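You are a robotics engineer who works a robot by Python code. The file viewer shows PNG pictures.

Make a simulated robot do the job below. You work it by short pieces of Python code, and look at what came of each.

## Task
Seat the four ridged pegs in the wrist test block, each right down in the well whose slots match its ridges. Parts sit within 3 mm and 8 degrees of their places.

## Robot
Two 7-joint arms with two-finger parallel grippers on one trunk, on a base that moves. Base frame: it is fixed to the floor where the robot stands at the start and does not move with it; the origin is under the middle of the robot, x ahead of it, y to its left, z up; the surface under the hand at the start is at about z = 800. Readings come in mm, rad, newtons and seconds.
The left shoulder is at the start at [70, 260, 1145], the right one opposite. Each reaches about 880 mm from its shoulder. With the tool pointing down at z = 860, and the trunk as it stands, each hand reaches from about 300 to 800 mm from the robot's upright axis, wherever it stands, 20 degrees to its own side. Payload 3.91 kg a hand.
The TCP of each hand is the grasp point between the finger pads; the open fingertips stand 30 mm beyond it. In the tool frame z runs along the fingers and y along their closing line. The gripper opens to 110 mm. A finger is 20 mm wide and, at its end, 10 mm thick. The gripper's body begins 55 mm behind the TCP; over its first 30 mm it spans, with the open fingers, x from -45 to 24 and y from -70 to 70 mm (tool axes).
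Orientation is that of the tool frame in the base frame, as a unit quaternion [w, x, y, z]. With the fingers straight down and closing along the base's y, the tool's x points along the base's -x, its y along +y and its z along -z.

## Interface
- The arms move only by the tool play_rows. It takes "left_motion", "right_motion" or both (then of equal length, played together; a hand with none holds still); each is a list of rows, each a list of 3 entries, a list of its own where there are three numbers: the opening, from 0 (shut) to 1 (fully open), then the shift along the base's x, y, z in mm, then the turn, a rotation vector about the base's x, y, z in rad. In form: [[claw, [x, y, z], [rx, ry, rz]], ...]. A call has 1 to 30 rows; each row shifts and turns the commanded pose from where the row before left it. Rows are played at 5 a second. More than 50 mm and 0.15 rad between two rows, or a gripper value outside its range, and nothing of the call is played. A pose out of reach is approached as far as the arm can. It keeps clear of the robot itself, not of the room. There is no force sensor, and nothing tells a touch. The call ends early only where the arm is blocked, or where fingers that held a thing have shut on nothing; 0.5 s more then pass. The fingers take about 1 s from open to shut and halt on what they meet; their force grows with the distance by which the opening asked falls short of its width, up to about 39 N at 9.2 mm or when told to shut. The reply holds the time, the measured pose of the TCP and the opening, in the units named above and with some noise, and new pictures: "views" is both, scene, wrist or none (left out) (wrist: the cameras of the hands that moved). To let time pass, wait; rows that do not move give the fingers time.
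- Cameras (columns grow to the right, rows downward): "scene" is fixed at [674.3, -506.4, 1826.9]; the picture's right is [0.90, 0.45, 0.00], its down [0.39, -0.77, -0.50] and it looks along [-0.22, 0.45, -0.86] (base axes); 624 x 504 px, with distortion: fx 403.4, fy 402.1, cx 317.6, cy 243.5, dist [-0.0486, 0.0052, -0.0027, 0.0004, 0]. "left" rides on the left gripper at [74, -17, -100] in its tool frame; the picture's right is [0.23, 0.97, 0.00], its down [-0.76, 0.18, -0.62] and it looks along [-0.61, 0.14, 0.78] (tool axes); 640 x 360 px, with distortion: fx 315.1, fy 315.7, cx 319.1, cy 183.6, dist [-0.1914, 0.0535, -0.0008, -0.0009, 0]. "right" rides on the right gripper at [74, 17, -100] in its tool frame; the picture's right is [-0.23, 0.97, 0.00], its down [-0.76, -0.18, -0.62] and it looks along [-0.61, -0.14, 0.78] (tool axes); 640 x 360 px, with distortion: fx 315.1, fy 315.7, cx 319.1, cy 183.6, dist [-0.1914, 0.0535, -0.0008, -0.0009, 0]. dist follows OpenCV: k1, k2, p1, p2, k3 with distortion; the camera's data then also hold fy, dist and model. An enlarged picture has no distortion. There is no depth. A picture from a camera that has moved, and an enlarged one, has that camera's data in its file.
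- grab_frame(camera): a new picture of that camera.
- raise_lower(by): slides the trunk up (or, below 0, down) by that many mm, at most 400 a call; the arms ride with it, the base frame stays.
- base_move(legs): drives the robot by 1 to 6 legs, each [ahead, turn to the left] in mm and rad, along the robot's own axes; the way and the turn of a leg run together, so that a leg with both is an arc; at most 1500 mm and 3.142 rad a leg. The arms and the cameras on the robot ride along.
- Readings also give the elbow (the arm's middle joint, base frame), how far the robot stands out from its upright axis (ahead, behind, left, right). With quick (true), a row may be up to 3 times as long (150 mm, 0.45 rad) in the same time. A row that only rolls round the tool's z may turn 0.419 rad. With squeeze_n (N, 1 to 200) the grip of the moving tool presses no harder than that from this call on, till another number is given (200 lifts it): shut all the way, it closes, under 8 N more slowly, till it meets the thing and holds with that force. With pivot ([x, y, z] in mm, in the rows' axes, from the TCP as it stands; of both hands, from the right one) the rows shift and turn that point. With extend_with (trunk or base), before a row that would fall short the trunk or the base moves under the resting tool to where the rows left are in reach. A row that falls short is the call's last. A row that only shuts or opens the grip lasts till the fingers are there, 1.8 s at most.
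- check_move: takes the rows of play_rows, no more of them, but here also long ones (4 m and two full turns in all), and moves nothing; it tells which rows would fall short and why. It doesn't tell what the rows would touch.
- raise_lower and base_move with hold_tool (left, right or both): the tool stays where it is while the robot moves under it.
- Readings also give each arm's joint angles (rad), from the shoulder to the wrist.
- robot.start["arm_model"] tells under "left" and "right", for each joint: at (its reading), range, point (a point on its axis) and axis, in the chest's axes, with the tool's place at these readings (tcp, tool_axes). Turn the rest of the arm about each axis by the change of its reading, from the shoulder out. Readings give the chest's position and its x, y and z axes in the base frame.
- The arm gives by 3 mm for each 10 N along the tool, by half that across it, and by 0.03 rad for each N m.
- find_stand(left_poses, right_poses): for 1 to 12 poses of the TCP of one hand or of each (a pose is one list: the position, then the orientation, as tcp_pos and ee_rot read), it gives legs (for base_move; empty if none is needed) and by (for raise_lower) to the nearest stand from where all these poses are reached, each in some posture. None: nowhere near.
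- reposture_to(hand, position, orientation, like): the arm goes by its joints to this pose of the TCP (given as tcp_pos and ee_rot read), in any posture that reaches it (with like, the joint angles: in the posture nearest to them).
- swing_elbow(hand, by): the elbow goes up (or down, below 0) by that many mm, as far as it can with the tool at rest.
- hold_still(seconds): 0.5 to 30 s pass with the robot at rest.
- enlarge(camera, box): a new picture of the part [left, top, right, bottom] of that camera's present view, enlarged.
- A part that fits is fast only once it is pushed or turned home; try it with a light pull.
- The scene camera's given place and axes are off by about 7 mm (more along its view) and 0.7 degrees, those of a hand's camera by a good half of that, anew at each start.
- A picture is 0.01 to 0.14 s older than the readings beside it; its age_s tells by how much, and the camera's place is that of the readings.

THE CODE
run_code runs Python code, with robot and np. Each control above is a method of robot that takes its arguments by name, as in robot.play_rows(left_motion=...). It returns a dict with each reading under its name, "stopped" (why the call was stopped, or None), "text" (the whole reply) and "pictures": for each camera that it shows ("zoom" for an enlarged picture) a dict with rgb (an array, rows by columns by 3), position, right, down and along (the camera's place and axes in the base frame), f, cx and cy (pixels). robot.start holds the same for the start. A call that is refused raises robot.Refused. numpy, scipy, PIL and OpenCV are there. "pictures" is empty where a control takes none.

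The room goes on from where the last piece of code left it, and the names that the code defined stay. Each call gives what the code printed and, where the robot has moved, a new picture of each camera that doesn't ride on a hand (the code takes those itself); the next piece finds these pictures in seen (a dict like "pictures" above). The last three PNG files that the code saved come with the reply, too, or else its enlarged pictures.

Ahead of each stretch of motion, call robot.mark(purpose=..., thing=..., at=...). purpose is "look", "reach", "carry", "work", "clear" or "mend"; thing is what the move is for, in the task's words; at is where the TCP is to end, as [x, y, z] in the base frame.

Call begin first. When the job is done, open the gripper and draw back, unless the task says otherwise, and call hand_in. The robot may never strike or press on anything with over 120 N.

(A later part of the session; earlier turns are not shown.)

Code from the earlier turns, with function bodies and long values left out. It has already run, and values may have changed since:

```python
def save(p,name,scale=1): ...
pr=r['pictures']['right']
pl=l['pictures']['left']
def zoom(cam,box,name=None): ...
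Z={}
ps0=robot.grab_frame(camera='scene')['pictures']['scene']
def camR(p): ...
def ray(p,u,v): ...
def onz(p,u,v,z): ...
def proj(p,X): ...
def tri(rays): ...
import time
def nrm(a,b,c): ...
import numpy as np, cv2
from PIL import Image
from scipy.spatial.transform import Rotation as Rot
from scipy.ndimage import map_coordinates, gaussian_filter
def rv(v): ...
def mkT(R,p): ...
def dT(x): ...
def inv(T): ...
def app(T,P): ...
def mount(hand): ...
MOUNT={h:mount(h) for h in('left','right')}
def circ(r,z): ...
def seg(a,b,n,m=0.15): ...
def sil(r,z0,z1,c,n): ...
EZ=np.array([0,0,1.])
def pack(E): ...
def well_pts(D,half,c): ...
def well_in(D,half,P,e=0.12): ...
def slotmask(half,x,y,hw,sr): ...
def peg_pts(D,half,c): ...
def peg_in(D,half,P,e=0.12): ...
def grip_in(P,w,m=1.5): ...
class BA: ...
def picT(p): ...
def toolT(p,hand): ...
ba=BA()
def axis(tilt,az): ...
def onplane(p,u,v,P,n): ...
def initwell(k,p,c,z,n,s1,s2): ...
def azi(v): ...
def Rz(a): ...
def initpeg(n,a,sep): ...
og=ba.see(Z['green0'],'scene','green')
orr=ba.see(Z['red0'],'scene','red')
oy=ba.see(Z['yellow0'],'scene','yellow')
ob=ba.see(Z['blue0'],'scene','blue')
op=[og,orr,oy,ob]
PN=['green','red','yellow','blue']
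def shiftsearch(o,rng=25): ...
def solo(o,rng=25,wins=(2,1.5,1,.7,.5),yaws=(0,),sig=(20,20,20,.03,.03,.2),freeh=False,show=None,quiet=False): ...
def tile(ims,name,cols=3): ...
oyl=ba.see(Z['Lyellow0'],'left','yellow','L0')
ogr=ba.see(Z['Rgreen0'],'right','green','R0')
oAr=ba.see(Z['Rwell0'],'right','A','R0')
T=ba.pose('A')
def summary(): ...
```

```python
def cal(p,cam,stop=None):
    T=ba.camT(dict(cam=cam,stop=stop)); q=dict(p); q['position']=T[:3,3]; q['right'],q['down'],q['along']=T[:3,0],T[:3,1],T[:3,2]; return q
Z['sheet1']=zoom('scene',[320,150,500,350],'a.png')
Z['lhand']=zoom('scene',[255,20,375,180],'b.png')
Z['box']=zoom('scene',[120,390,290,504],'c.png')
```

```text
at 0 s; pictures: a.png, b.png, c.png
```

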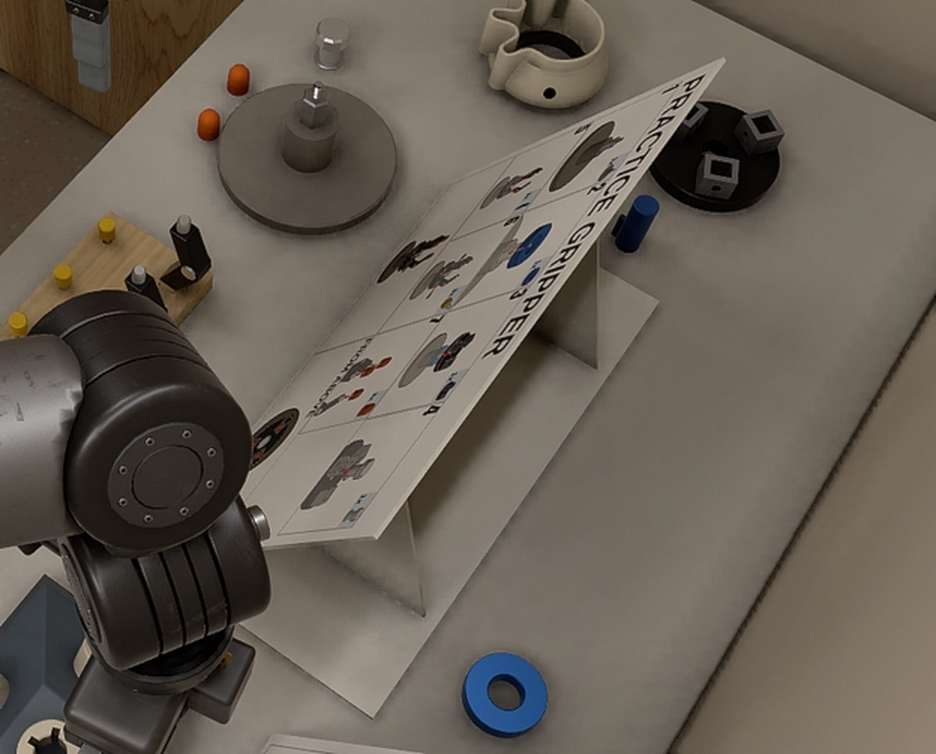

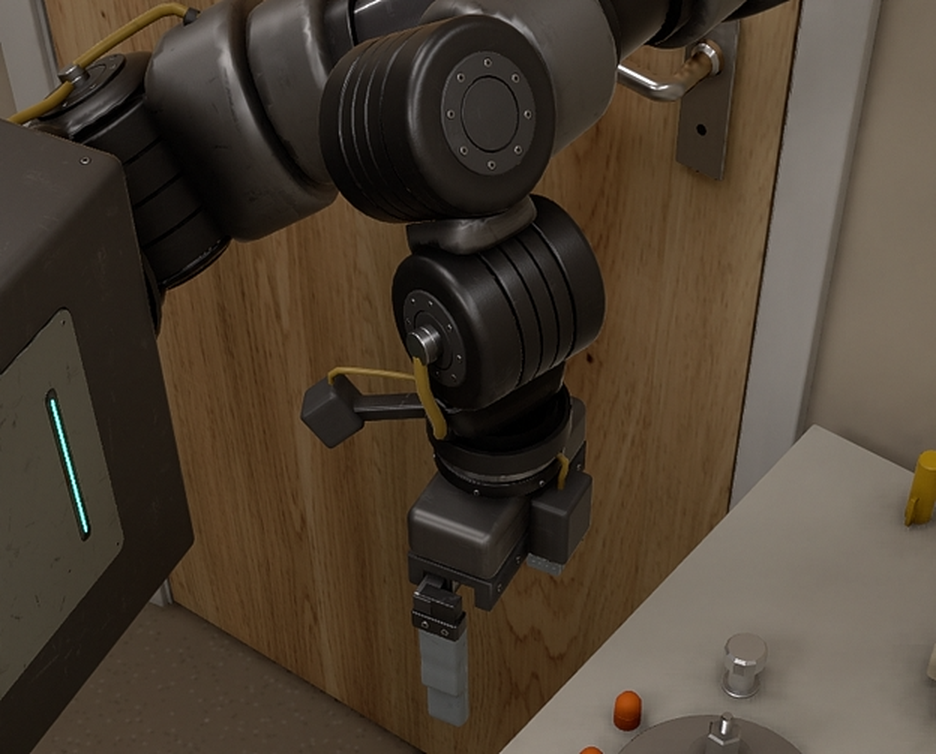

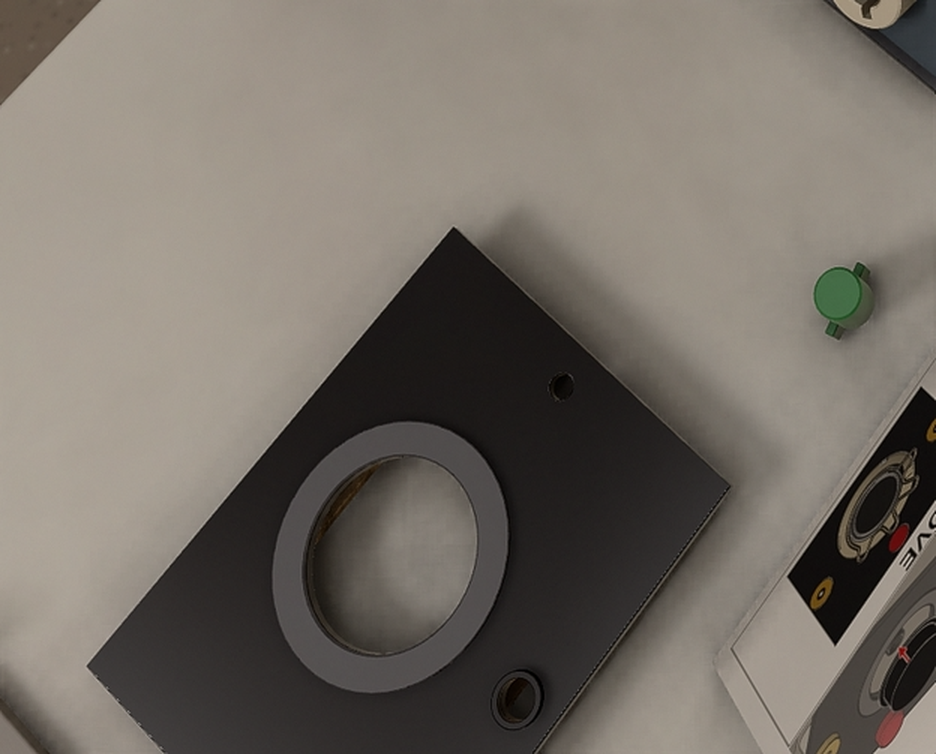

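```python
np.set_printoptions(precision=1)
S1=cal(Z['sheet1'],'scene'); PS=cal(ps0,'scene'); PL=cal(pl,'left','L0'); PR=cal(pr,'right','R0')
YAW=-10.85; ex=Rz(YAW)[:,0]; ey=Rz(YAW)[:,1]; RT=Rz(YAW)
tb=lambda P: np.asarray(P)@RT
def show(n,P): print(n,P,'table',tb(P))
show('s1 low L (scene)',onz(S1,447/1.5,186/1.5,802)); show('s1 low L (left)',onz(PL,760/2,398/2,802)); show('s1 low R',onz(PL,217/2,208/2,802))
show('s1 base back R',onz(S1,372/1.5,717/1.5,802)); show('s1 base back L',onz(S1,659/1.5,301/1.5,802))
yR=tb(onz(PL,217/2,208/2,802))[1]; yL=tb(onz(PL,760/2,398/2,802))[1]
show('s1 top R',onplane(S1,378/1.5,539/1.5,ey*yR,ey)); show('s1 top L',onplane(S1,724/1.5,58/1.5,ey*yL,ey))
show('s2 low L',onz(PR,790/2,150/2,802)); show('s2 low R',onz(PR,103/2,205/2,802)); show('s2 low L scene',onz(PS,722/2,692/2,802))
y2=tb(onz(PR,790/2,150/2,802))[1]; show('s2 top L',onplane(PS,873/2,711/2,ey*y2,ey))
for n,(u,v) in dict(corner1=(780,220),corner2=(1107,382),front2=(300,715),front3=(40,1000),back=(760,1008),beige=(863,335),blackdisc=(955,385),disc=(735,387),orange=(364,705),wood=(628,413),box1=(403,838),box2=(503,932)).items(): show(n,onz(PS,u/2,v/2,802))
for n in PN+list('ABCD'): show(n,ba.pose(n)[:3,3])
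print('box corner',tri([ray(PS,503/2,932/2),ray(PR,120/2,155/2)]))
print('disc top',tri([ray(S1,317/1.5,84/1.5),ray(PL,801/2,344/2)]))
print('stand top',tri([ray(S1,184/1.5,219/1.5),ray(PL,492/2,236/2)]))
show('door foot',onz(PS,500/2,293/2,0)); show('door foot2',onz(PS,640/2,368/2,0))
show('base rim',onz(PS,480/2,451/2,300)); show('base rim',onz(PS,535/2,465/2,300))
```

```text
s1 low L (scene) [584.9 272.6 802. ] table [523.2 377.9 802. ]
s1 low L (left) [589.8 275.9 802. ] table [527.3 382.  802. ]
s1 low R [ 511. -139.  802.] table [528.  -40.3 802. ]
s1 base back R [ 695.9 -173.7  802. ] table [716.1 -39.6 802. ]
s1 base back L [776.2 241.  802. ] table [717.  382.8 802. ]
s1 top R [ 657.6 -167.1 1066.1] table [ 677.3  -40.3 1066.1]
s1 top L [ 735.2  248.  1066.3] table [ 675.3  382.  1066.3]
s2 low L [ 642.8 -214.9  802. ] table [671.8 -90.  802. ]
s2 low R [ 564.1 -631.6  802. ] table [ 672.9 -514.1  802. ]
s2 low L scene [ 645.1 -212.5  802. ] table [673.6 -87.3 802. ]
s2 top L [ 788.5 -242.8 1066.2] table [ 820.1  -90.  1066.2]
corner1 [396.7 622.3 802. ] table [272.4 685.8 802. ]
corner2 [999.2 513.5 802. ] table [884.7 692.4 802. ]
front2 [ 176.4 -481.3  802. ] table [ 263.9 -439.5  802. ]
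front3 [ 109.9 -879.2  802. ] table [ 273.4 -842.8  802. ]
back [ 823.5 -515.8  802. ] table [ 905.9 -351.6  802. ]
beige [616.9 431.1 802. ] table [524.7 539.5 802. ]
blackdisc [780.5 398.4 802. ] table [691.5 538.2 802. ]
disc [470.  240.7 802. ] table [416.2 324.9 802. ]
orange [ 242.7 -433.   802. ] table [ 319.8 -379.5  802. ]
wood [341.6 122.2 802. ] table [312.5 184.3 802. ]
box1 [ 377.8 -543.6  802. ] table [ 473.4 -462.8  802. ]
box2 [ 535.4 -576.   802. ] table [ 634.2 -464.9  802. ]
green [ 547.3 -491.5  801.4] table [ 630.  -379.7  801.4]
red [ 330.2 -370.9  801.4] table [ 394.1 -302.1  801.4]
yellow [499.1 568.1 801.4] table [383.2 651.9 801.4]
blue [736.5 283.5 801.4] table [670.  417.1 801.4]
A [ 523.8 -313.6  895.1] table [ 573.5 -209.4  895.1]
B [ 495.5 -380.6  856.9] table [ 558.3 -280.5  856.9]
C [ 448.4 -292.   859.8] table [ 495.4 -202.4  859.8]
D [ 525.4 -230.5  859.5] table [ 559.4 -127.5  859.5]
box corner (array([ 538.7, -574.5,  824.3]), [np.float64(0.22557529655920988), np.float64(0.2255752965592643)])
disc top (array([467.4, 240.9, 902.9]), [np.float64(2.2197285701616556), np.float64(2.2197285701616796)])
stand top (array([432.1,  71.6, 916.6]), [np.float64(0.697444706376586), np.float64(0.6974447063766127)])
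door foot [-469.4  839.2    0. ] table [-619.   735.8    0. ]
door foot2 [ 39.1 769.    0. ] table [-106.3  762.6    0. ]
base rim [-74.1 191.9 300. ] table [-108.9  174.5  300. ]
base rim [ 55.2 214.7 300. ] table [ 13.8 221.2 300. ]
at 0 s; pictures: none, as the robot has not moved
```

```python
for uv in [(962,0),(945,28),(928,50),(918,65)]: show('wall foot',onz(PL,uv[0]/2,uv[1]/2,0))
AM={h:{k:np.array(v,float) for k,v in robot.start['arm_model'][h].items()} for h in('left','right')}
def fk(h,q,C=None):
    m=AM[h]; T=np.eye(4) if C is None else C.copy(); pts=[];axs=[]
    for i in range(7):
        p=m['point'][i];a=m['axis'][i]; pts.append(T[:3,:3]@p+T[:3,3]); axs.append(T[:3,:3]@a)
        R=rv(a*(q[i]-m['at'][i])); T=T@mkT(R,p-R@p)
    return T@mkT(m['tool_axes'].T,m['tcp']),np.array(pts),np.array(axs)
def rlog(R): return Rot.from_matrix(R).as_rotvec()
def ik(h,Tg,q0,C,it=60,mar=.06,qn=None):
    q=np.array(q0,float); lo,hi=AM[h]['range'][:,0]+mar,AM[h]['range'][:,1]-mar; q=np.clip(q,lo,hi)
    for i in range(it):
        T,P,A=fk(h,q,C); e=np.r_[(Tg[:3,3]-T[:3,3])/300,cv2.Rodrigues(Tg[:3,:3]@T[:3,:3].T)[0].ravel()]
        if np.linalg.norm(e)<1e-3: return q
        J=np.vstack([np.cross(A,T[:3,3]-P).T/300,A.T]); e*=min(1,.5/np.linalg.norm(e))
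        for _ in range(3):
            dq=J.T@np.linalg.solve(J@J.T+1e-3*np.eye(6),e); bad=((q<=lo)&(dq<0))|((q>=hi)&(dq>0))
            if not bad.any(): break
            J[:,bad]=0
        q=np.clip(q+dq,lo,hi)
    return None
def boxpts(x0,x1,y0,y1,z0,z1,st=12):
    g=[np.linspace(a,b,max(2,int(np.ceil((b-a)/st))+1)) for a,b in((x0,x1),(y0,y1),(z0,z1))]
    P=np.stack(np.meshgrid(*g,indexing='ij'),-1).reshape(-1,3)
    return P[np.isin(P[:,0],(x0,x1))|np.isin(P[:,1],(y0,y1))|np.isin(P[:,2],(z0,z1))]
def cylpts(c,a,r,l0,l1,n=14,m=4):
    a=a/np.linalg.norm(a); u=np.cross(a,[.3,.5,.8]);u/=np.linalg.norm(u);v=np.cross(a,u);t=np.arange(n)*2*np.pi/n
    return (c+np.linspace(l0,l1,m)[:,None,None]*a+r*(np.cos(t)[:,None]*u+np.sin(t)[:,None]*v)[None]).reshape(-1,3)
def grippts(h,w=45):
    s=1 if h=='right' else -1
    return np.vstack([boxpts(-26,26,-66,66,-108,-55),boxpts(-47,-24,-25,25,-108,-58),cylpts(np.zeros(3),EZ,38,-150,-108),app(MOUNT[h],boxpts(-14,14,-14,14,-28,2)),boxpts(-12,12,w/2,w/2+18,-55,5),boxpts(-12,12,-w/2-18,-w/2,-55,5)])
def armpts(h,q,C):
    T,P,A=fk(h,q,C); f=P[4]-P[3]; u=P[3]-P[1]
    return np.vstack([cylpts(P[5],A[5],43,-48,48),cylpts(P[4],A[4],46,-50,50),cylpts(P[3],f,48,0,np.linalg.norm(f),m=12),cylpts(P[3],A[3],62,-65,65),cylpts(P[1],u,62,0,np.linalg.norm(u),m=10)])
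C0=mkT(np.eye(3),[0,0,1144.6])
ims=[]
for h,p,st in(('left',cal(Z['lhand'],'scene'),'L0'),('right',cal(zoom('scene',[90,170,380,400]),'scene'),'R0')):
    im=cv2.resize((255*(p['rgb']/255)**.6).astype(np.uint8),None,fx=1.5,fy=1.5)
    for P,col in((app(ba.tool(st),grippts(h,110)),(0,255,0)),(armpts(h,AM[h]['at'],C0),(255,0,0))):
        for u in proj(p,P): cv2.circle(im,tuple((u*1.5).astype(int)),1,col,-1)
    ims.append(im)
tile(ims,'a.png',2)
```

```text
wall foot [271.5 688.7   0. ] table [137.  727.5   0. ]
wall foot [325.6 679.6  -0. ] table [191.8 728.8  -0. ]
wall foot [371.4 665.6   0. ] table [239.4 723.6   0. ]
wall foot [402.2 658.9   0. ] table [271.  722.8   0. ]
at 0 s; pictures: a.png
```

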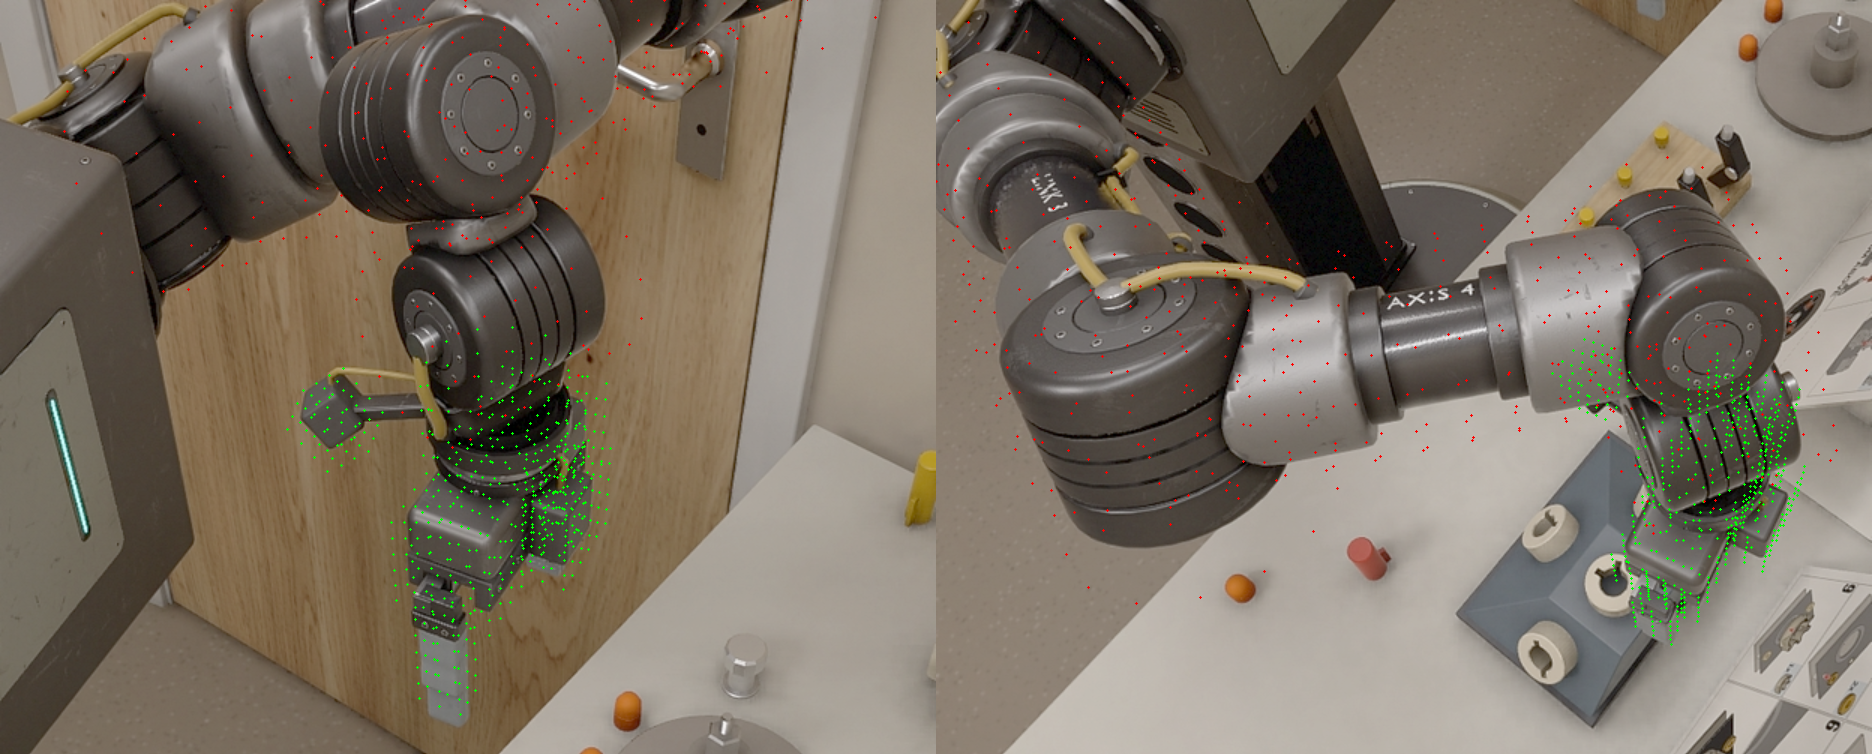

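```python
show('handle',onplane(PS,710/2,75/2,ey*675,ey))
def sdbox(P,c,hs,R=None):
    Q=P-np.array(c,float)
    if R is not None: Q=Q@R
    d=abs(Q)-np.array(hs,float); return np.linalg.norm(np.maximum(d,0),axis=1)+np.minimum(d.max(1),0)
def sdcyl(P,x,y,r,z1,z0=780):
    d=np.stack([np.hypot(P[:,0]-x,P[:,1]-y)-r,abs(P[:,2]-(z0+z1)/2)-(z1-z0)/2],1); return np.linalg.norm(np.maximum(d,0),axis=1)+np.minimum(d.max(1),0)
RS=rv([0,np.arctan2(149,264),0])
def envd(Pw):
    P=Pw@RT
    return dict(s1=sdbox(P,[602.5,171,934],[3,212,153],RS),s1b=sdbox(P,[650,171,870],[45,150,110]),s2=sdbox(P,[747,-302,934],[3,213,153],RS),table=sdbox(P,[580,-400,780],[314,1090,22]),
      wall=720-P[:,1],wall2=915-P[:,0],handle=sdbox(P,[90,700,1040],[90,45,40]),disc=sdcyl(P,414,325,25,905),disc2=sdcyl(P,414,325,78,820),beige=sdcyl(P,522,530,62,875),bdisc=sdcyl(P,691,538,57,845),
      stand=sdbox(P,[405,110,860],[25,85,60]),wood=sdbox(P,[365,110,815],[60,85,25]),box=sdbox(P,[555,-580,815],[85,120,16]),orange=sdcyl(P,320,-380,10,830),
      block=sdbox(P,[573.5,-209,835],[36,36,43]),blockb=sdbox(P,[540,-190,805],[76,102,8]))
def clear(Pw):
    d={k:v.min() for k,v in envd(Pw).items()}; k=min(d,key=d.get); return d[k],k
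RD=np.diag([1.,-1,-1])
def grasp(psi,th,zc=44.,d=14.):
    R=Rz(psi)@RD@rv([0,np.radians(th),0]); return mkT(R,np.array([0,0,zc])-R[:,2]*d)
def seat(k,gap=-18): return ba.pose(k)@mkT(np.eye(3),[0,0,gap])
rng=np.random.default_rng(0)
def margin(h,q): return np.minimum(q-AM[h]['range'][:,0],AM[h]['range'][:,1]-q)
SEEDS=[np.array(s) for s in([2.1,.5,-2,1.43,-1.3,.5,0],[1.2,.6,-1.2,1.5,-1,0,0],[.6,.3,-.5,1.5,-.5,-.5,0],[1.5,1.2,-1.5,1.8,-.8,.3,0],[.8,.1,0,.8,0,-1,0],[.3,1,-.8,1.8,-1,0,0])]
def sols(h,T,C):
    out=[]
    for s in SEEDS:
        s=s.copy(); T0=fk(h,s,C)[0]; M=T0[:3,:3].T@T[:3,:3]; a=np.arctan2(M[1,0]-M[0,1],M[0,0]+M[1,1]); s[6]=a*(1 if h=='right' else -1)
        q=ik(h,T,s,C,it=30,mar=.12)
        if q is not None: out.append(q)
    return out
def best(h,T,C,w=45):
    cg=clear(app(T,grippts(h,w)))
    if cg[0]<0: return cg,None
    r=[(min(cg,clear(armpts(h,q,C))),q) for q in sols(h,T,C)]
    return max(r,key=lambda x:x[0][0]) if r else ((-99,'ik'),None)
np.set_printoptions(precision=2)
for s in SEEDS: print(fk('right',s,C0)[0][:3,[2,3]].T.ravel(),fk('left',s,C0)[0][:3,[2,3]].T.ravel())
t0=time.time()
for th in (-20,0,20):
  for psi in range(0,360,30):
    G=grasp(psi,th); a=best('right',ba.pose('green')@G,C0); b_=best('right',seat('B')@G,C0)
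    print(th,psi,'pick camaz %.0f'%azi((ba.pose('green')@G)[:3,0]),'%.0f %s'%a[0],a[1],'| ins x',(seat('B')@G)[:3,0],'%.0f %s'%b_[0],b_[1])
print(time.time()-t0)
```

```text
handle [ 232.4  642.7 1025.6] table [ 107.3  675.  1025.6]
[   0.08    0.14   -0.99  606.25 -252.48 1049.7 ] [   0.08   -0.14   -0.99  606.33  252.56 1049.68]
[   0.24    0.64   -0.73  623.57 -127.74  861.7 ] [  0.24  -0.64  -0.73 623.62 127.78 861.7 ]
[   0.77    0.53   -0.35  703.68 -104.79  845.94] [  0.77  -0.53  -0.35 703.69 104.84 845.91]
[   0.38    0.64   -0.67  561.1  -343.38  954.42] [  0.38  -0.64  -0.67 561.16 343.49 954.43]
[   0.56   -0.1    -0.82  777.8  -340.16  727.6 ] [  0.56   0.1   -0.82 777.79 340.2  727.53]
[  -0.01    0.62   -0.78  347.85 -290.21  654.19] [ -0.01  -0.62  -0.78 347.91 290.23 654.15]
-20 0 pick camaz -178 42 box [ 1.87  1.13 -2.15  1.73 -0.94 -0.1   2.11] | ins x [-0.76  0.12 -0.64] 32 box [ 1.43  1.43 -2.01  1.74 -0.04  0.65  1.89]
-20 30 pick camaz -148 32 s2 [ 1.84  1.15 -2.12  1.61 -0.91  0.13  1.49] | ins x [-0.43 -0.13 -0.89] 10 box [ 1.35  1.35 -1.98  1.59  0.05  0.91  1.44]
-20 60 pick camaz -118 26 s2 [ 1.82  1.08 -2.14  1.42 -0.97  0.39  0.9 ] | ins x [ 0.03 -0.27 -0.96] -2 box None
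-20 90 pick camaz -88 17 s2 [ 1.81  0.93 -2.22  1.19 -1.09  0.63  0.28] | ins x [ 0.5  -0.26 -0.83] 4 box [ 1.43  1.15 -1.93  1.29 -0.54  1.29  0.05]
-20 120 pick camaz -58 12 s2 [ 1.78  0.73 -2.37  0.96 -1.23  0.83 -0.36] | ins x [ 0.85 -0.11 -0.52] 18 s2 [ 1.59  1.02 -2.1   1.2  -0.86  1.32 -0.72]
-20 150 pick camaz -28 -3 s2 None | ins x [ 0.98  0.15 -0.13] 24 s2 [ 1.68  0.98 -2.15  1.23 -1.03  1.19 -1.3 ]
-20 180 pick camaz 2 -3 s2 None | ins x [0.87 0.43 0.25] 46 table [ 1.73  1.03 -2.09  1.37 -1.05  0.94 -1.7 ]
-20 210 pick camaz 32 -3 s2 None | ins x [0.53 0.68 0.5 ] 49 block [ 1.77  1.13 -2.02  1.57 -1.    0.68 -2.04]
-20 240 pick camaz 62 16 s2 [ 1.86  0.61 -2.42  1.31 -1.3   0.25 -2.04] | ins x [0.07 0.82 0.57] 51 block [ 1.77  1.24 -1.98  1.75 -0.89  0.46 -2.42]
-20 270 pick camaz 92 26 s2 [ 1.89  0.72 -2.34  1.53 -1.26 -0.   -2.42] | ins x [-0.39  0.81  0.43] 47 block [ 1.72  1.35 -1.96  1.87 -0.72  0.32 -2.87]
-20 300 pick camaz 122 31 s2 [ 1.97  0.82 -2.42  1.7  -1.09 -0.14 -2.88] | ins x [-0.74  0.66  0.13] 44 table [ 0.54  1.38 -0.66  1.89 -0.78  0.26  2.81]
-20 330 pick camaz 152 44 s2 [ 1.72  1.07 -1.92  1.74 -1.2  -0.28  2.7 ] | ins x [-0.88  0.41 -0.26] 38 table [ 1.52  1.46 -1.98  1.86 -0.24  0.43  2.37]
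0 0 pick camaz -178 42 s2 [ 1.88  0.87 -2.26  1.41 -1.16  0.27  2.06] | ins x [-0.87 -0.17 -0.47] 42 table [ 1.59  1.29 -1.95  1.6  -0.61  0.8   1.71]
0 30 pick camaz -148 28 s2 [ 1.88  0.87 -2.26  1.41 -1.16  0.27  1.53] | ins x [-0.51 -0.43 -0.74] 39 box [ 1.59  1.29 -1.95  1.6  -0.61  0.8   1.19]
0 60 pick camaz -118 23 s2 [ 1.88  0.87 -2.26  1.41 -1.16  0.27  1.01] | ins x [-0.02 -0.58 -0.82] 27 box [ 1.59  1.29 -1.95  1.6  -0.61  0.8   0.67]
0 90 pick camaz -88 23 s2 [ 1.88  0.87 -2.26  1.41 -1.16  0.27  0.49] | ins x [ 0.48 -0.57 -0.67] 30 box [ 1.59  1.29 -1.95  1.6  -0.61  0.8   0.14]
0 120 pick camaz -58 27 s2 [ 1.88  0.87 -2.26  1.41 -1.16  0.27 -0.04] | ins x [ 0.84 -0.41 -0.35] 41 table [ 1.59  1.29 -1.95  1.6  -0.61  0.8  -0.38]
0 150 pick camaz -28 33 s2 [ 1.88  0.87 -2.26  1.41 -1.16  0.27 -0.56] | ins x [ 0.99 -0.14  0.07] 41 table [ 1.59  1.29 -1.95  1.6  -0.61  0.8  -0.9 ]
0 180 pick camaz 2 27 s2 [ 1.88  0.87 -2.26  1.41 -1.16  0.27 -1.08] | ins x [0.87 0.17 0.47] 42 table [ 1.59  1.29 -1.95  1.6  -0.61  0.8  -1.43]
0 210 pick camaz 32 28 s2 [ 1.88  0.87 -2.26  1.41 -1.16  0.27 -1.61] | ins x [0.51 0.43 0.74] 52 table [ 1.59  1.29 -1.95  1.6  -0.61  0.8  -1.95]
0 240 pick camaz 62 23 s2 [ 1.88  0.87 -2.26  1.41 -1.16  0.27 -2.13] | ins x [0.02 0.58 0.82] 57 block [ 1.59  1.29 -1.95  1.6  -0.61  0.8  -2.48]
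0 270 pick camaz 92 23 s2 [ 1.88  0.87 -2.26  1.41 -1.16  0.27 -2.65] | ins x [-0.48  0.57  0.67] 48 table [ 1.9   1.23 -2.44  1.62 -0.31  0.83 -2.86]
0 300 pick camaz 122 -99 ik None | ins x [-0.84  0.41  0.35] 41 table [ 1.    1.26 -1.09  1.54 -1.04  0.7   2.56]
0 330 pick camaz 152 39 s2 [ 1.87  0.87 -2.24  1.41 -1.17  0.26  2.58] | ins x [-0.99  0.14 -0.07] 41 table [ 1.59  1.29 -1.95  1.6  -0.61  0.8   2.24]
20 0 pick camaz -178 -99 ik None | ins x [-0.87 -0.43 -0.25] 46 table [ 1.73  1.03 -2.09  1.37 -1.05  0.94  1.45]
20 30 pick camaz -148 -99 ik None | ins x [-0.53 -0.68 -0.5 ] 49 block [ 1.77  1.13 -2.03  1.57 -1.    0.68  1.1 ]
20 60 pick camaz -118 16 s2 [ 1.86  0.61 -2.42  1.31 -1.3   0.25  1.1 ] | ins x [-0.07 -0.82 -0.57] 51 block [ 1.77  1.24 -1.98  1.75 -0.89  0.46  0.72]
20 90 pick camaz -88 26 s2 [ 1.89  0.72 -2.34  1.53 -1.26 -0.    0.72] | ins x [ 0.39 -0.81 -0.43] 47 block [ 1.72  1.35 -1.96  1.87 -0.72  0.32  0.27]
20 120 pick camaz -58 31 s2 [ 1.91  0.86 -2.28  1.69 -1.18 -0.18  0.23] | ins x [ 0.74 -0.66 -0.13] 44 table [ 1.63  1.44 -1.96  1.91 -0.49  0.3  -0.25]
20 150 pick camaz -28 44 s2 [ 1.9   1.02 -2.22  1.76 -1.05 -0.22 -0.39] | ins x [ 0.88 -0.41  0.26] 38 table [ 1.52  1.46 -1.99  1.86 -0.24  0.43 -0.77]
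20 180 pick camaz 2 42 box [ 1.87  1.13 -2.15  1.73 -0.94 -0.1  -1.04] | ins x [ 0.76 -0.12  0.64] 32 box [ 1.43  1.43 -2.01  1.74 -0.04  0.65 -1.25]
20 210 pick camaz 32 32 s2 [ 1.84  1.15 -2.12  1.61 -0.91  0.13 -1.65] | ins x [0.43 0.13 0.89] 36 box [ 0.33  1.08 -0.2   1.46 -1.18  0.71 -2.31]
20 240 pick camaz 62 26 s2 [ 1.82  1.08 -2.14  1.43 -0.97  0.39 -2.24] | ins x [-0.03  0.27  0.96] 37 box [ 0.78  1.16 -0.9   1.3  -1.09  1.02 -2.88]
20 270 pick camaz 92 17 s2 [ 1.81  0.93 -2.22  1.19 -1.09  0.63 -2.86] | ins x [-0.5   0.26  0.83] 32 box [ 1.57  1.14 -2.3   1.33  0.08  1.3  -2.67]
20 300 pick camaz 122 12 s2 [ 1.73  0.73 -2.25  0.89 -1.35  0.77  2.69] | ins x [-0.85  0.11  0.52] 36 table [ 1.58  1.02 -2.08  1.19 -0.9   1.32  2.4 ]
20 330 pick camaz 152 -99 ik None | ins x [-0.98 -0.15  0.13] 40 table [ 1.68  0.98 -2.15  1.23 -1.03  1.19  1.84]
1.790992021560669
at 0 s; pictures: none, as the robot has not moved
```

```python
def pegT(n,sep):
    P=ba.pose(n)[:3,3]; a={'red':64.9+sep/2,'blue':160.7-sep/2}[n]; return mkT(Rz(a),P)
def scan(h,Tp,Tw,Cp,Cw,ths=(-30,-15,0,15,30),step=30,minc=12):
    for th in ths:
        for psi in range(0,360,step):
            G=grasp(psi,th); a=best(h,Tp@G,Cp)
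            if a[0][0]<minc: continue
            b_=best(h,Tw@G,Cw,32)
            if b_[0][0]<minc: continue
            print(th,psi,'camaz %.0f'%azi((Tp@G)[:3,0]),'%.0f %s'%a[0],a[1],'| x',(Tw@G)[:3,0],'z',(Tw@G)[:3,2],'%.0f %s'%b_[0],b_[1])
print('red A'); scan('right',pegT('red',70),seat('A'),C0,C0,(-20,0,20))
print('red C'); scan('right',pegT('red',105),seat('C'),C0,C0,(-20,0,20))
print('yellow D'); scan('left',ba.pose('yellow'),seat('D'),C0,C0,minc=0,step=20)
```

```text
red A
-20 180 camaz -80 46 blockb [ 1.82  1.36 -2.02  2.3  -1.15  0.16  0.76] | x [ 0.71 -0.61 -0.34] z [-0.26  0.22 -0.94] 47 block [ 1.92  0.66 -2.09  1.49 -1.31  0.65 -0.06]
-20 210 camaz -50 48 table [ 1.84  1.21 -2.06  2.22 -1.23  0.27  0.29] | x [ 0.92 -0.18 -0.34] z [-0.34  0.06 -0.94] 47 block [ 1.97  0.49 -2.26  1.43 -1.34  0.71 -0.59]
-20 240 camaz -20 48 table [ 1.85  1.06 -2.1   2.19 -1.31  0.29 -0.14] | x [ 0.89  0.31 -0.34] z [-0.32 -0.11 -0.94] 47 block [ 2.01  0.38 -2.35  1.46 -1.34  0.67 -1.03]
-20 270 camaz 10 48 table [ 1.88  0.91 -2.18  2.23 -1.34  0.24 -0.51] | x [ 0.61  0.71 -0.34] z [-0.22 -0.26 -0.94] 47 block [ 2.03  0.35 -2.35  1.58 -1.34  0.51 -1.41]
-20 300 camaz 40 48 table [ 1.91  0.78 -2.25  2.32 -1.34  0.13 -0.84] | x [ 0.18  0.92 -0.34] z [-0.06 -0.34 -0.94] 41 s1 [ 2.05  0.38 -2.3   1.74 -1.34  0.3  -1.76]
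20 30 camaz 130 48 table [ 1.84  1.21 -2.06  2.22 -1.23  0.27 -2.85] | x [-0.92  0.18  0.34] z [-0.34  0.06 -0.94] 47 block [ 1.97  0.49 -2.26  1.43 -1.34  0.71  2.55]
20 90 camaz -170 48 table [ 1.88  0.91 -2.18  2.23 -1.34  0.24  2.63] | x [-0.61 -0.71  0.34] z [-0.22 -0.26 -0.94] 47 block [ 2.03  0.35 -2.35  1.58 -1.34  0.51  1.73]
20 120 camaz -140 48 table [ 1.91  0.78 -2.26  2.32 -1.34  0.13  2.3 ] | x [-0.18 -0.92  0.34] z [-0.06 -0.34 -0.94] 47 block [ 2.05  0.38 -2.3   1.74 -1.34  0.3   1.38]
red C
yellow D
at 0 s; pictures: none, as the robot has not moved
```

```python
def Cb(dz=0,turn=0,x=0,y=0): return mkT(Rz(turn),[x,y,1144.6+dz])
for dz in (100,180,260):
    print('dz',dz)
    for nm,T in (('red',pegT('red',70)@grasp(90,0)),('A',seat('A')@grasp(60,0)),('A+60',seat('A',40)@grasp(60,0)),('C',seat('C')@grasp(90,0)),('C+40',seat('C',25)@grasp(90,0)),('green',ba.pose('green')@grasp(45,0)),('B',seat('B')@grasp(45,0))):
        a=best('right',T,Cb(dz)); print('  ',nm,'%.0f %s'%a[0],a[1])
print('D gripper clearance')
for th in (-40,-30,-20,-10,0,10,20,30,40):
    print(th,[int(clear(app(seat('D')@grasp(psi,th),np.vstack([grippts('left',32),cylpts(np.zeros(3),EZ,58,-235,-150)])))[0]) for psi in range(0,360,15)])
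print('yellow gripper clearance')
for th in (-40,-30,-20,-10,0,10,20,30,40):
    print(th,[int(clear(app(ba.pose('yellow')@grasp(psi,th),np.vstack([grippts('left',45),cylpts(np.zeros(3),EZ,58,-235,-150)])))[0]) for psi in range(0,360,15)])
```

```text
dz 100
   red 52 table [ 1.58  1.05 -2.16  2.3  -1.11 -0.37  2.55]
   A 52 block [ 1.78  0.67 -2.1   1.75 -1.15  0.09  2.29]
   A+60 110 block [ 1.89  0.69 -2.07  1.79 -1.24  0.18  2.31]
   C -99 ik None
   C+40 -99 ik None
   green 24 s2 [ 1.65  0.83 -2.26  1.3  -0.97  0.21  1.27]
   B 31 box [ 1.34  1.18 -1.99  1.44 -0.36  0.81  0.89]
dz 180
   red 52 table [ 1.36  0.99 -2.18  2.1  -0.91 -0.47  2.38]
   A 52 block [ 1.61  0.64 -2.14  1.64 -1.03 -0.    2.23]
   A+60 110 block [ 1.73  0.67 -2.11  1.73 -1.12  0.06  2.28]
   C 56 block [-0.01  0.56 -0.9   2.18  1.2  -1.15  0.3 ]
   C+40 94 blockb [ 0.28  0.78 -0.83  2.35 -1.22 -1.57  2.74]
   green 24 s2 [ 1.46  0.75 -2.26  1.13 -0.83  0.22  1.24]
   B 31 box [ 1.14  1.05 -2.    1.23 -0.17  0.87  0.89]
dz 260
   red 52 table [ 1.17  0.91 -2.19  1.88 -0.7  -0.48  2.22]
   A 52 block [ 1.45  0.58 -2.17  1.48 -0.9  -0.04  2.15]
   A+60 110 block [ 1.57  0.62 -2.15  1.6  -1.   -0.02  2.21]
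   C 56 block [ 0.89  0.67 -2.37  1.9   1.11 -1.25  1.6 ]
   C+40 94 blockb [-0.24  0.45 -0.66  2.09  0.86 -0.96  0.44]
   green 24 s2 [ 1.25  0.63 -2.27  0.85 -0.69  0.31  1.22]
   B 31 box [ 0.92  0.88 -1.96  0.9  -0.01  0.99  0.92]
D gripper clearance
-40 [31, 25, 16, 0, 0, -2, -12, -30, -37, -42, -42, -43, -11, -2, -2, -13, -7, 0, 25, 35, 39, 41, 43, 38]
-30 [20, 9, -1, -2, -1, -2, -12, -27, -37, -41, -43, -36, -11, -2, -2, -2, -1, 9, 24, 32, 38, 36, 30, 24]
-20 [4, -1, -2, -2, -2, -4, -9, -15, -27, -33, -30, -21, -9, -2, -2, -2, -2, 0, 14, 19, 23, 22, 16, 12]
-10 [-2, -2, -1, -2, -2, -3, -5, -3, -11, -18, -12, -9, -5, -2, -2, -2, -2, -2, 0, 4, 8, 8, 4, 0]
0 [-2, -2, -2, -2, -2, -2, -2, -2, -12, -13, -2, -1, -2, -2, -2, -2, -2, -2, -2, -2, -2, -2, -2, -1]
10 [-5, -2, -2, -2, -2, -2, -2, -2, -6, -4, 8, 2, -2, -2, -1, -2, -2, -3, -5, -3, -6, -10, -12, -9]
20 [-9, -2, -2, -2, -2, 0, 4, 4, 5, 14, 26, 21, 4, -1, -2, -2, -2, -4, -9, -15, -27, -33, -30, -21]
30 [-11, -2, -2, -2, -1, 9, 24, 28, 31, 35, 41, 40, 24, 9, -1, -2, -1, -2, -12, -27, -37, -41, -43, -36]
40 [-11, -2, -2, -13, -7, 0, 25, 35, 39, 41, 43, 46, 43, 29, 16, 0, 0, -2, -12, -30, -37, -42, -42, -43]
yellow gripper clearance
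-40 [10, 22, 36, 42, 40, 30, 7, -3, -5, -3, 11, 2, -28, -63, -95, -117, -130, -136, -132, -118, -98, -68, -32, 0]
-30 [7, 16, 29, 42, 44, 39, 25, 18, 16, 17, 7, 2, -19, -48, -72, -90, -101, -106, -103, -91, -75, -51, -23, 0]
-20 [3, 10, 20, 33, 42, 47, 43, 35, 21, 11, 4, 2, -12, -30, -53, -67, -72, -74, -68, -60, -49, -31, -13, 1]
-10 [0, 3, 11, 22, 28, 33, 29, 24, 12, 4, 0, 1, -7, -22, -41, -53, -56, -57, -50, -36, -20, -12, -8, 1]
0 [-2, -2, 2, 10, 11, 10, 10, 10, 3, -1, -2, 1, -2, -12, -27, -35, -36, -36, -31, -18, 0, -1, -2, 1]
10 [-7, -12, -18, -26, -29, -32, -30, -26, -20, -12, -8, 1, 0, -1, -10, -15, -14, -13, -8, 2, 12, 4, 0, 1]
20 [-12, -30, -46, -60, -67, -71, -68, -60, -49, -31, -13, 1, 3, 10, 7, 6, 10, 12, 17, 24, 21, 11, 4, 2]
30 [-19, -48, -72, -90, -101, -106, -103, -91, -75, -51, -23, 0, 7, 16, 26, 30, 37, 39, 44, 41, 30, 17, 7, 2]
40 [-28, -63, -95, -117, -130, -136, -132, -118, -98, -68, -32, 0, 10, 22, 36, 42, 40, 30, 31, 26, 27, 24, 11, 2]
at 0 s; pictures: none, as the robot has not moved
```

```python
print('red C'); scan('right',pegT('red',105),seat('C'),Cb(160),Cb(160),(15,25,35),20)
print('yellow')
for dz in (0,80,160):
  for turn in (0,-15,-30):
    for th,psi in((40,195),(50,195),(-45,15)):
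        G=grasp(psi,th); a=best('left',ba.pose('yellow')@G,Cb(dz,turn)); b_=best('left',seat('D')@G,Cb(dz,turn),32); print(dz,turn,th,psi,'%.0f %s'%a[0],a[1],'|','%.0f %s'%b_[0],b_[1])
print('blue')
for dz in (0,80,160):
  for turn in (0,-15,-30):
    for th,az in((20,80),(30,110)):
        a=best('left',pegT('blue',70)@grasp(az-125.7,-th),Cb(dz,turn)); b_=best('left',seat('A')@grasp(az-125.7,-th),Cb(dz,turn),32); c=best('left',seat('C')@grasp(az-108,-th),Cb(dz,turn),32); print(dz,turn,th,az,'%.0f %s'%a[0],a[1],'| A','%.0f %s'%b_[0],b_[1],'| C','%.0f %s'%c[0],c[1])
```

```text
2.18 -1.03 -1.82 -0.08]
15 320 camaz 77 49 table [ 1.35  1.22 -2.13  2.11 -0.68 -0.28 -2.24] | x [0.48 0.43 0.76] z [ 0.85 -0.02 -0.53] 49 blockb [ 1.15  0.61 -2.24  2.18 -1.35 -1.81 -0.12]
15 340 camaz 97 48 blockb [ 1.38  1.17 -2.14  2.06 -0.76 -0.18 -2.54] | x [0.37 0.71 0.6 ] z [ 0.82  0.05 -0.57] 47 blockb [-0.38  0.08  0.17  2.22 -0.36 -0.85  2.66]
25 40 camaz 157 46 table [ 1.2   0.98 -1.78  1.79 -1.27  0.09  2.75] | x [-0.37  0.93  0.06] z [ 0.59  0.28 -0.75] 46 block [-0.05  0.86 -0.32  2.19 -0.76 -0.76  2.85]
25 60 camaz 177 46 table [ 1.46  0.82 -2.22  1.83 -1.1   0.12  2.58] | x [-0.59  0.8  -0.13] z [ 0.49  0.22 -0.84] 47 block [ 0.11  0.73 -0.24  2.18 -1.32 -0.84  2.87]
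25 80 camaz -163 46 table [ 1.47  0.73 -2.25  1.87 -1.17  0.04  2.37] | x [-0.77  0.58 -0.27] z [ 0.41  0.12 -0.91] 48 block [ 0.01 -0.28  0.38  2.2   0.11 -1.77  0.05]
25 100 camaz -143 46 table [ 1.47  0.65 -2.27  1.93 -1.23 -0.08  2.18] | x [-0.89  0.29 -0.34] z [ 0.35 -0.01 -0.94] 52 block [-0.04 -0.05  0.14  2.19 -0.03 -1.8   0.18]
25 120 camaz -123 46 blockb [ 1.46  0.59 -2.3   2.   -1.29 -0.23  2.  ] | x [-0.94 -0.02 -0.33] z [ 0.33 -0.15 -0.93] 51 block [ 0.01 -0.11  0.25  2.18 -0.68 -1.85  0.37]
25 140 camaz -103 46 blockb [ 1.44  0.55 -2.33  2.09 -1.34 -0.41  1.84] | x [-0.92 -0.32 -0.24] z [ 0.34 -0.29 -0.89] 48 block [ 0.11  0.48 -0.55  2.17  0.07 -1.88  0.25]
25 240 camaz -3 46 table [ 1.23  1.19 -2.31  2.3  -0.16 -1.01 -1.14] | x [ 0.   -0.68  0.73] z [ 0.77 -0.47 -0.44] 45 blockb [-0.17  0.11 -0.64  2.06  1.34 -0.53 -2.84]
25 320 camaz 77 46 table [ 1.3   1.3  -2.13  2.04 -0.51 -0.1  -2.4 ] | x [0.33 0.43 0.84] z [ 0.92  0.05 -0.39] 47 blockb [-0.41 -0.12  0.34  2.13 -0.46 -0.51  2.82]
25 340 camaz 97 46 blockb [ 1.35  1.23 -2.13  1.96 -0.66  0.04 -2.67] | x [0.23 0.69 0.69] z [ 0.87  0.17 -0.46] 44 blockb [-0.36 -0.01  0.4   2.15 -0.7  -0.59  2.74]
35 20 camaz 137 44 table [ 0.99  1.03 -1.5   1.63 -1.33  0.27  2.84] | x [-0.27  0.88  0.38] z [ 0.66  0.46 -0.6 ] 43 blockb [-0.26  0.67  0.01  2.09 -0.75 -0.44  2.82]
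35 40 camaz 157 44 table [ 1.27  0.89 -1.93  1.62 -1.26  0.33  2.65] | x [-0.47  0.86  0.19] z [ 0.52  0.44 -0.73] 44 block [-0.04  0.89 -0.27  2.11 -0.84 -0.49  2.86]
35 60 camaz 177 44 table [ 1.44  0.72 -2.26  1.66 -1.17  0.34  2.49] | x [-0.67  0.74  0.02] z [ 0.38  0.36 -0.85] 44 block [ 0.16  0.78 -0.24  2.09 -1.34 -0.59  2.85]
35 240 camaz -3 44 table [ 0.84  1.19 -2.24  2.3   0.81 -1.01 -1.99] | x [-0.13 -0.59  0.8 ] z [ 0.76 -0.58 -0.31] 42 table [-0.17  0.04 -0.64  1.94  1.35 -0.3  -2.78]
35 260 camaz 17 44 table [ 1.11  1.28 -2.44  2.25  0.47 -0.7  -1.97] | x [ 0.03 -0.39  0.92] z [ 0.87 -0.44 -0.22] 41 table [-0.25  0.18 -0.66  1.95  1.17 -0.25 -2.87]
35 320 camaz 77 44 table [ 1.24  1.34 -2.16  1.96 -0.35  0.11 -2.5 ] | x [0.16 0.41 0.9 ] z [ 0.96  0.13 -0.24] 42 table [-0.31 -0.28  0.66  2.02 -0.85 -0.28  2.76]
35 340 camaz 97 44 table [ 1.3   1.25 -2.13  1.86 -0.56  0.28 -2.76] | x [0.07 0.65 0.76] z [ 0.9   0.29 -0.33] 42 blockb [-0.24 -0.16  0.72  2.03 -1.11 -0.38  2.69]
yellow
0 0 40 195 -13 handle [ 1.86  1.47 -2.21  1.98 -0.68 -0.57 -0.97] | -99 ik None
0 0 50 195 -11 handle [-0.22  1.25  0.1   2.02 -0.68 -0.76 -1.36] | -99 ik None
0 0 -45 15 -11 table [ 0.65 -0.1   1.18  2.02 -0.21 -1.68 -0.73] | -99 ik None
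0 -15 40 195 20 handle [ 0.06  1.99 -1.1   2.08  0.05 -0.51 -0.91] | -99 ik None
0 -15 50 195 -1 handle [ 0.91  1.91 -1.75  2.12  0.09 -0.64 -1.26] | -99 ik None
0 -15 -45 15 3 handle [ 0.04  1.97 -1.17  2.1   0.24 -0.59  2.12] | -99 ik None
0 -30 40 195 19 handle [-0.13  2.05 -1.72  2.05  0.8  -0.45 -0.92] | 29 s1 [ 1.79  0.1  -1.99  1.29 -1.24  0.49  1.74]
0 -30 50 195 16 handle [ 1.25  2.31 -2.17  2.09  0.15 -0.48 -1.4 ] | 45 block [ 1.81 -0.09 -2.16  1.06 -1.35  0.68  1.59]
0 -30 -45 15 9 handle [ 1.62  2.45 -1.98  2.08 -0.46 -0.47  1.74] | 30 s1 [ 1.8   0.01 -2.05  1.18 -1.3   0.57 -1.48]
80 0 40 195 -1 handle [ 1.59  1.38 -2.25  1.86 -0.32 -0.6  -1.07] | -99 ik None
80 0 50 195 28 wall [ 0.37  0.05  1.21  1.82 -1.24 -1.2  -2.79] | -99 ik None
80 0 -45 15 25 wall [ 0.63 -0.11  1.45  1.85 -0.87 -1.46 -0.33] | -99 ik None
80 -15 40 195 15 handle [-0.15  1.8  -1.01  1.95  0.18 -0.57 -1.01] | -99 ik None
80 -15 50 195 21 handle [-0.29  0.4   1.08  1.93 -1.06 -0.81 -2.16] | -99 ik None
80 -15 -45 15 7 disc [ 0.96  0.2   2.18  1.92 -1.11 -1.66 -0.73] | -99 ik None
80 -30 40 195 21 handle [-0.11  1.84 -1.69  1.91  0.78 -0.53 -0.95] | 29 s1 [ 1.65  0.08 -2.04  1.22 -1.15  0.4   1.71]
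80 -30 50 195 13 handle [ 1.71  2.39 -2.4   1.95  0.04 -0.46 -1.65] | 45 block [ 1.65 -0.11 -2.19  0.96 -1.29  0.58  1.57]
80 -30 -45 15 21 disc2 [ 0.26  0.34  1.58  1.87  1.35 -1.85 -2.07] | 30 s1 [ 1.65 -0.01 -2.1   1.1  -1.22  0.48 -1.49]
160 0 40 195 22 wall [ 0.2   0.14  0.91  1.64 -0.83 -1.15 -2.88] | -99 ik None
160 0 50 195 28 wall [ 0.05  0.18  0.78  1.67 -0.68 -0.86 -2.84] | -99 ik None
160 0 -45 15 25 wall [ 0.23  0.05  1.02  1.66 -0.76 -1.08  0.07] | -99 ik None
160 -15 40 195 22 wall [ 0.18  0.17  1.49  1.68 -1.22 -1.17 -2.8 ] | -99 ik None
160 -15 50 195 28 wall [ 0.05  0.12  1.4   1.71 -1.02 -0.88 -2.87] | -99 ik None
160 -15 -45 15 25 wall [ 0.24  0.12  1.6   1.69 -1.17 -1.11  0.15] | -99 ik None
160 -30 40 195 22 wall [-0.39  1.63 -1.4   1.72  0.76 -0.57 -0.92] | 29 s1 [ 1.5   0.03 -2.1   1.07 -1.07  0.35  1.64]
160 -30 50 195 28 wall [-0.25  0.17  1.6   1.68 -1.04 -0.68 -2.66] | 45 block [ 1.48 -0.18 -2.28  0.76 -1.21  0.58  1.51]
160 -30 -45 15 18 handle [-0.48  0.25  1.35  1.71 -0.92 -0.64  0.75] | 30 s1 [ 1.5  -0.07 -2.17  0.94 -1.14  0.45 -1.55]
blue
0 0 20 80 -99 ik None | A -99 ik None | C -99 ik None
0 0 30 110 14 s1 [ 1.59  0.38 -2.11  0.62 -0.8   0.81  0.93] | A -99 ik None | C -99 ik None
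0 -15 20 80 29 s1 [ 1.61  0.55 -2.16  0.47 -1.28  0.86  0.09] | A -99 ik None | C -99 ik None
0 -15 30 110 14 s1 [ 1.69  0.93 -2.08  1.15 -0.77  0.55  1.03] | A 45 block [ 1.78 -0.22 -1.84  1.27 -0.96 -0.09  2.38] | C 45 block [ 1.66 -0.19 -1.86  1.77 -0.97 -0.71  1.44]
0 -30 20 80 33 s1 [ 1.86  1.14 -2.28  1.09 -1.09  0.63  0.37] | A 47 block [ 1.8   0.11 -1.86  1.4  -1.02  0.15  1.94] | C 48 block [ 1.82 -0.14 -1.95  1.84 -1.27 -0.43  1.43]
0 -30 30 110 14 s1 [ 1.87  1.39 -2.18  1.37 -0.85  0.44  0.97] | A 45 block [ 1.82  0.11 -1.88  1.62 -1.02 -0.22  2.61] | C 45 block [ 1.73 -0.   -1.95  2.02 -1.16 -0.8   1.84]
80 0 20 80 -99 ik None | A -99 ik None | C -99 ik None
80 0 30 110 14 s1 [ 1.42  0.28 -2.19  0.38 -0.64  0.91  0.96] | A -99 ik None | C -99 ik None
80 -15 20 80 33 s1 [ 0.92  0.25  0.74  0.79 -0.47 -1.88 -1.64] | A -99 ik None | C 9 stand [ 0.56 -0.28 -0.92  1.57 -0.46 -1.64 -0.95]
80 -15 30 110 14 s1 [ 1.51  0.87 -2.08  1.04 -0.61  0.55  1.03] | A 45 block [ 1.62 -0.23 -1.9   1.21 -0.88 -0.19  2.31] | C 45 block [ 1.46 -0.17 -1.93  1.67 -0.8  -0.84  1.2 ]
80 -30 20 80 33 s1 [ 1.26  1.09 -1.47  0.8  -1.32  0.37  0.06] | A 47 block [ 1.66  0.1  -1.91  1.36 -0.93  0.05  1.89] | C 48 block [ 1.63 -0.16 -2.04  1.74 -1.21 -0.58  1.36]
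80 -30 30 110 14 s1 [ 1.62  1.32 -2.22  1.29 -0.54  0.47  1.04] | A 45 block [ 1.66  0.1  -1.93  1.57 -0.93 -0.35  2.53] | C 45 block [ 1.51  0.03 -1.99  1.9  -1.01 -0.96  1.6 ]
160 0 20 80 -99 ik None | A -99 ik None | C -99 ik None
160 0 30 110 -99 ik None | A -99 ik None | C 45 block [ 0.93 -0.28 -1.66  1.28 -0.44 -0.84  0.17]
160 -15 20 80 33 s1 [ 0.93  0.35  0.61  0.43 -0.41 -1.55 -1.68] | A -99 ik None | C 48 block [ 1.19 -0.28 -1.76  1.29 -1.09 -0.85  0.58]
160 -15 30 110 14 s1 [ 1.31  0.77 -2.08  0.82 -0.45  0.62  1.02] | A 45 block [ 1.46 -0.26 -1.97  1.09 -0.77 -0.25  2.19] | C 45 block [ 1.27 -0.14 -2.02  1.53 -0.52 -0.88  0.9 ]
160 -30 20 80 33 s1 [ 1.14  0.94 -1.6   0.54 -1.15  0.54 -0.  ] | A 47 block [ 1.52  0.07 -1.96  1.26 -0.84 -0.01  1.8 ] | C 48 block [ 1.44 -0.15 -2.1   1.59 -1.1  -0.71  1.19]
160 -30 30 110 14 s1 [ 1.33  1.2  -2.21  1.13 -0.24  0.52  1.13] | A 45 block [ 1.5   0.08 -1.99  1.46 -0.81 -0.43  2.41] | C 45 block [ 1.3   0.09 -2.04  1.75 -0.64 -1.05  1.16]
at 0 s; pictures: none, as the robot has not moved
```

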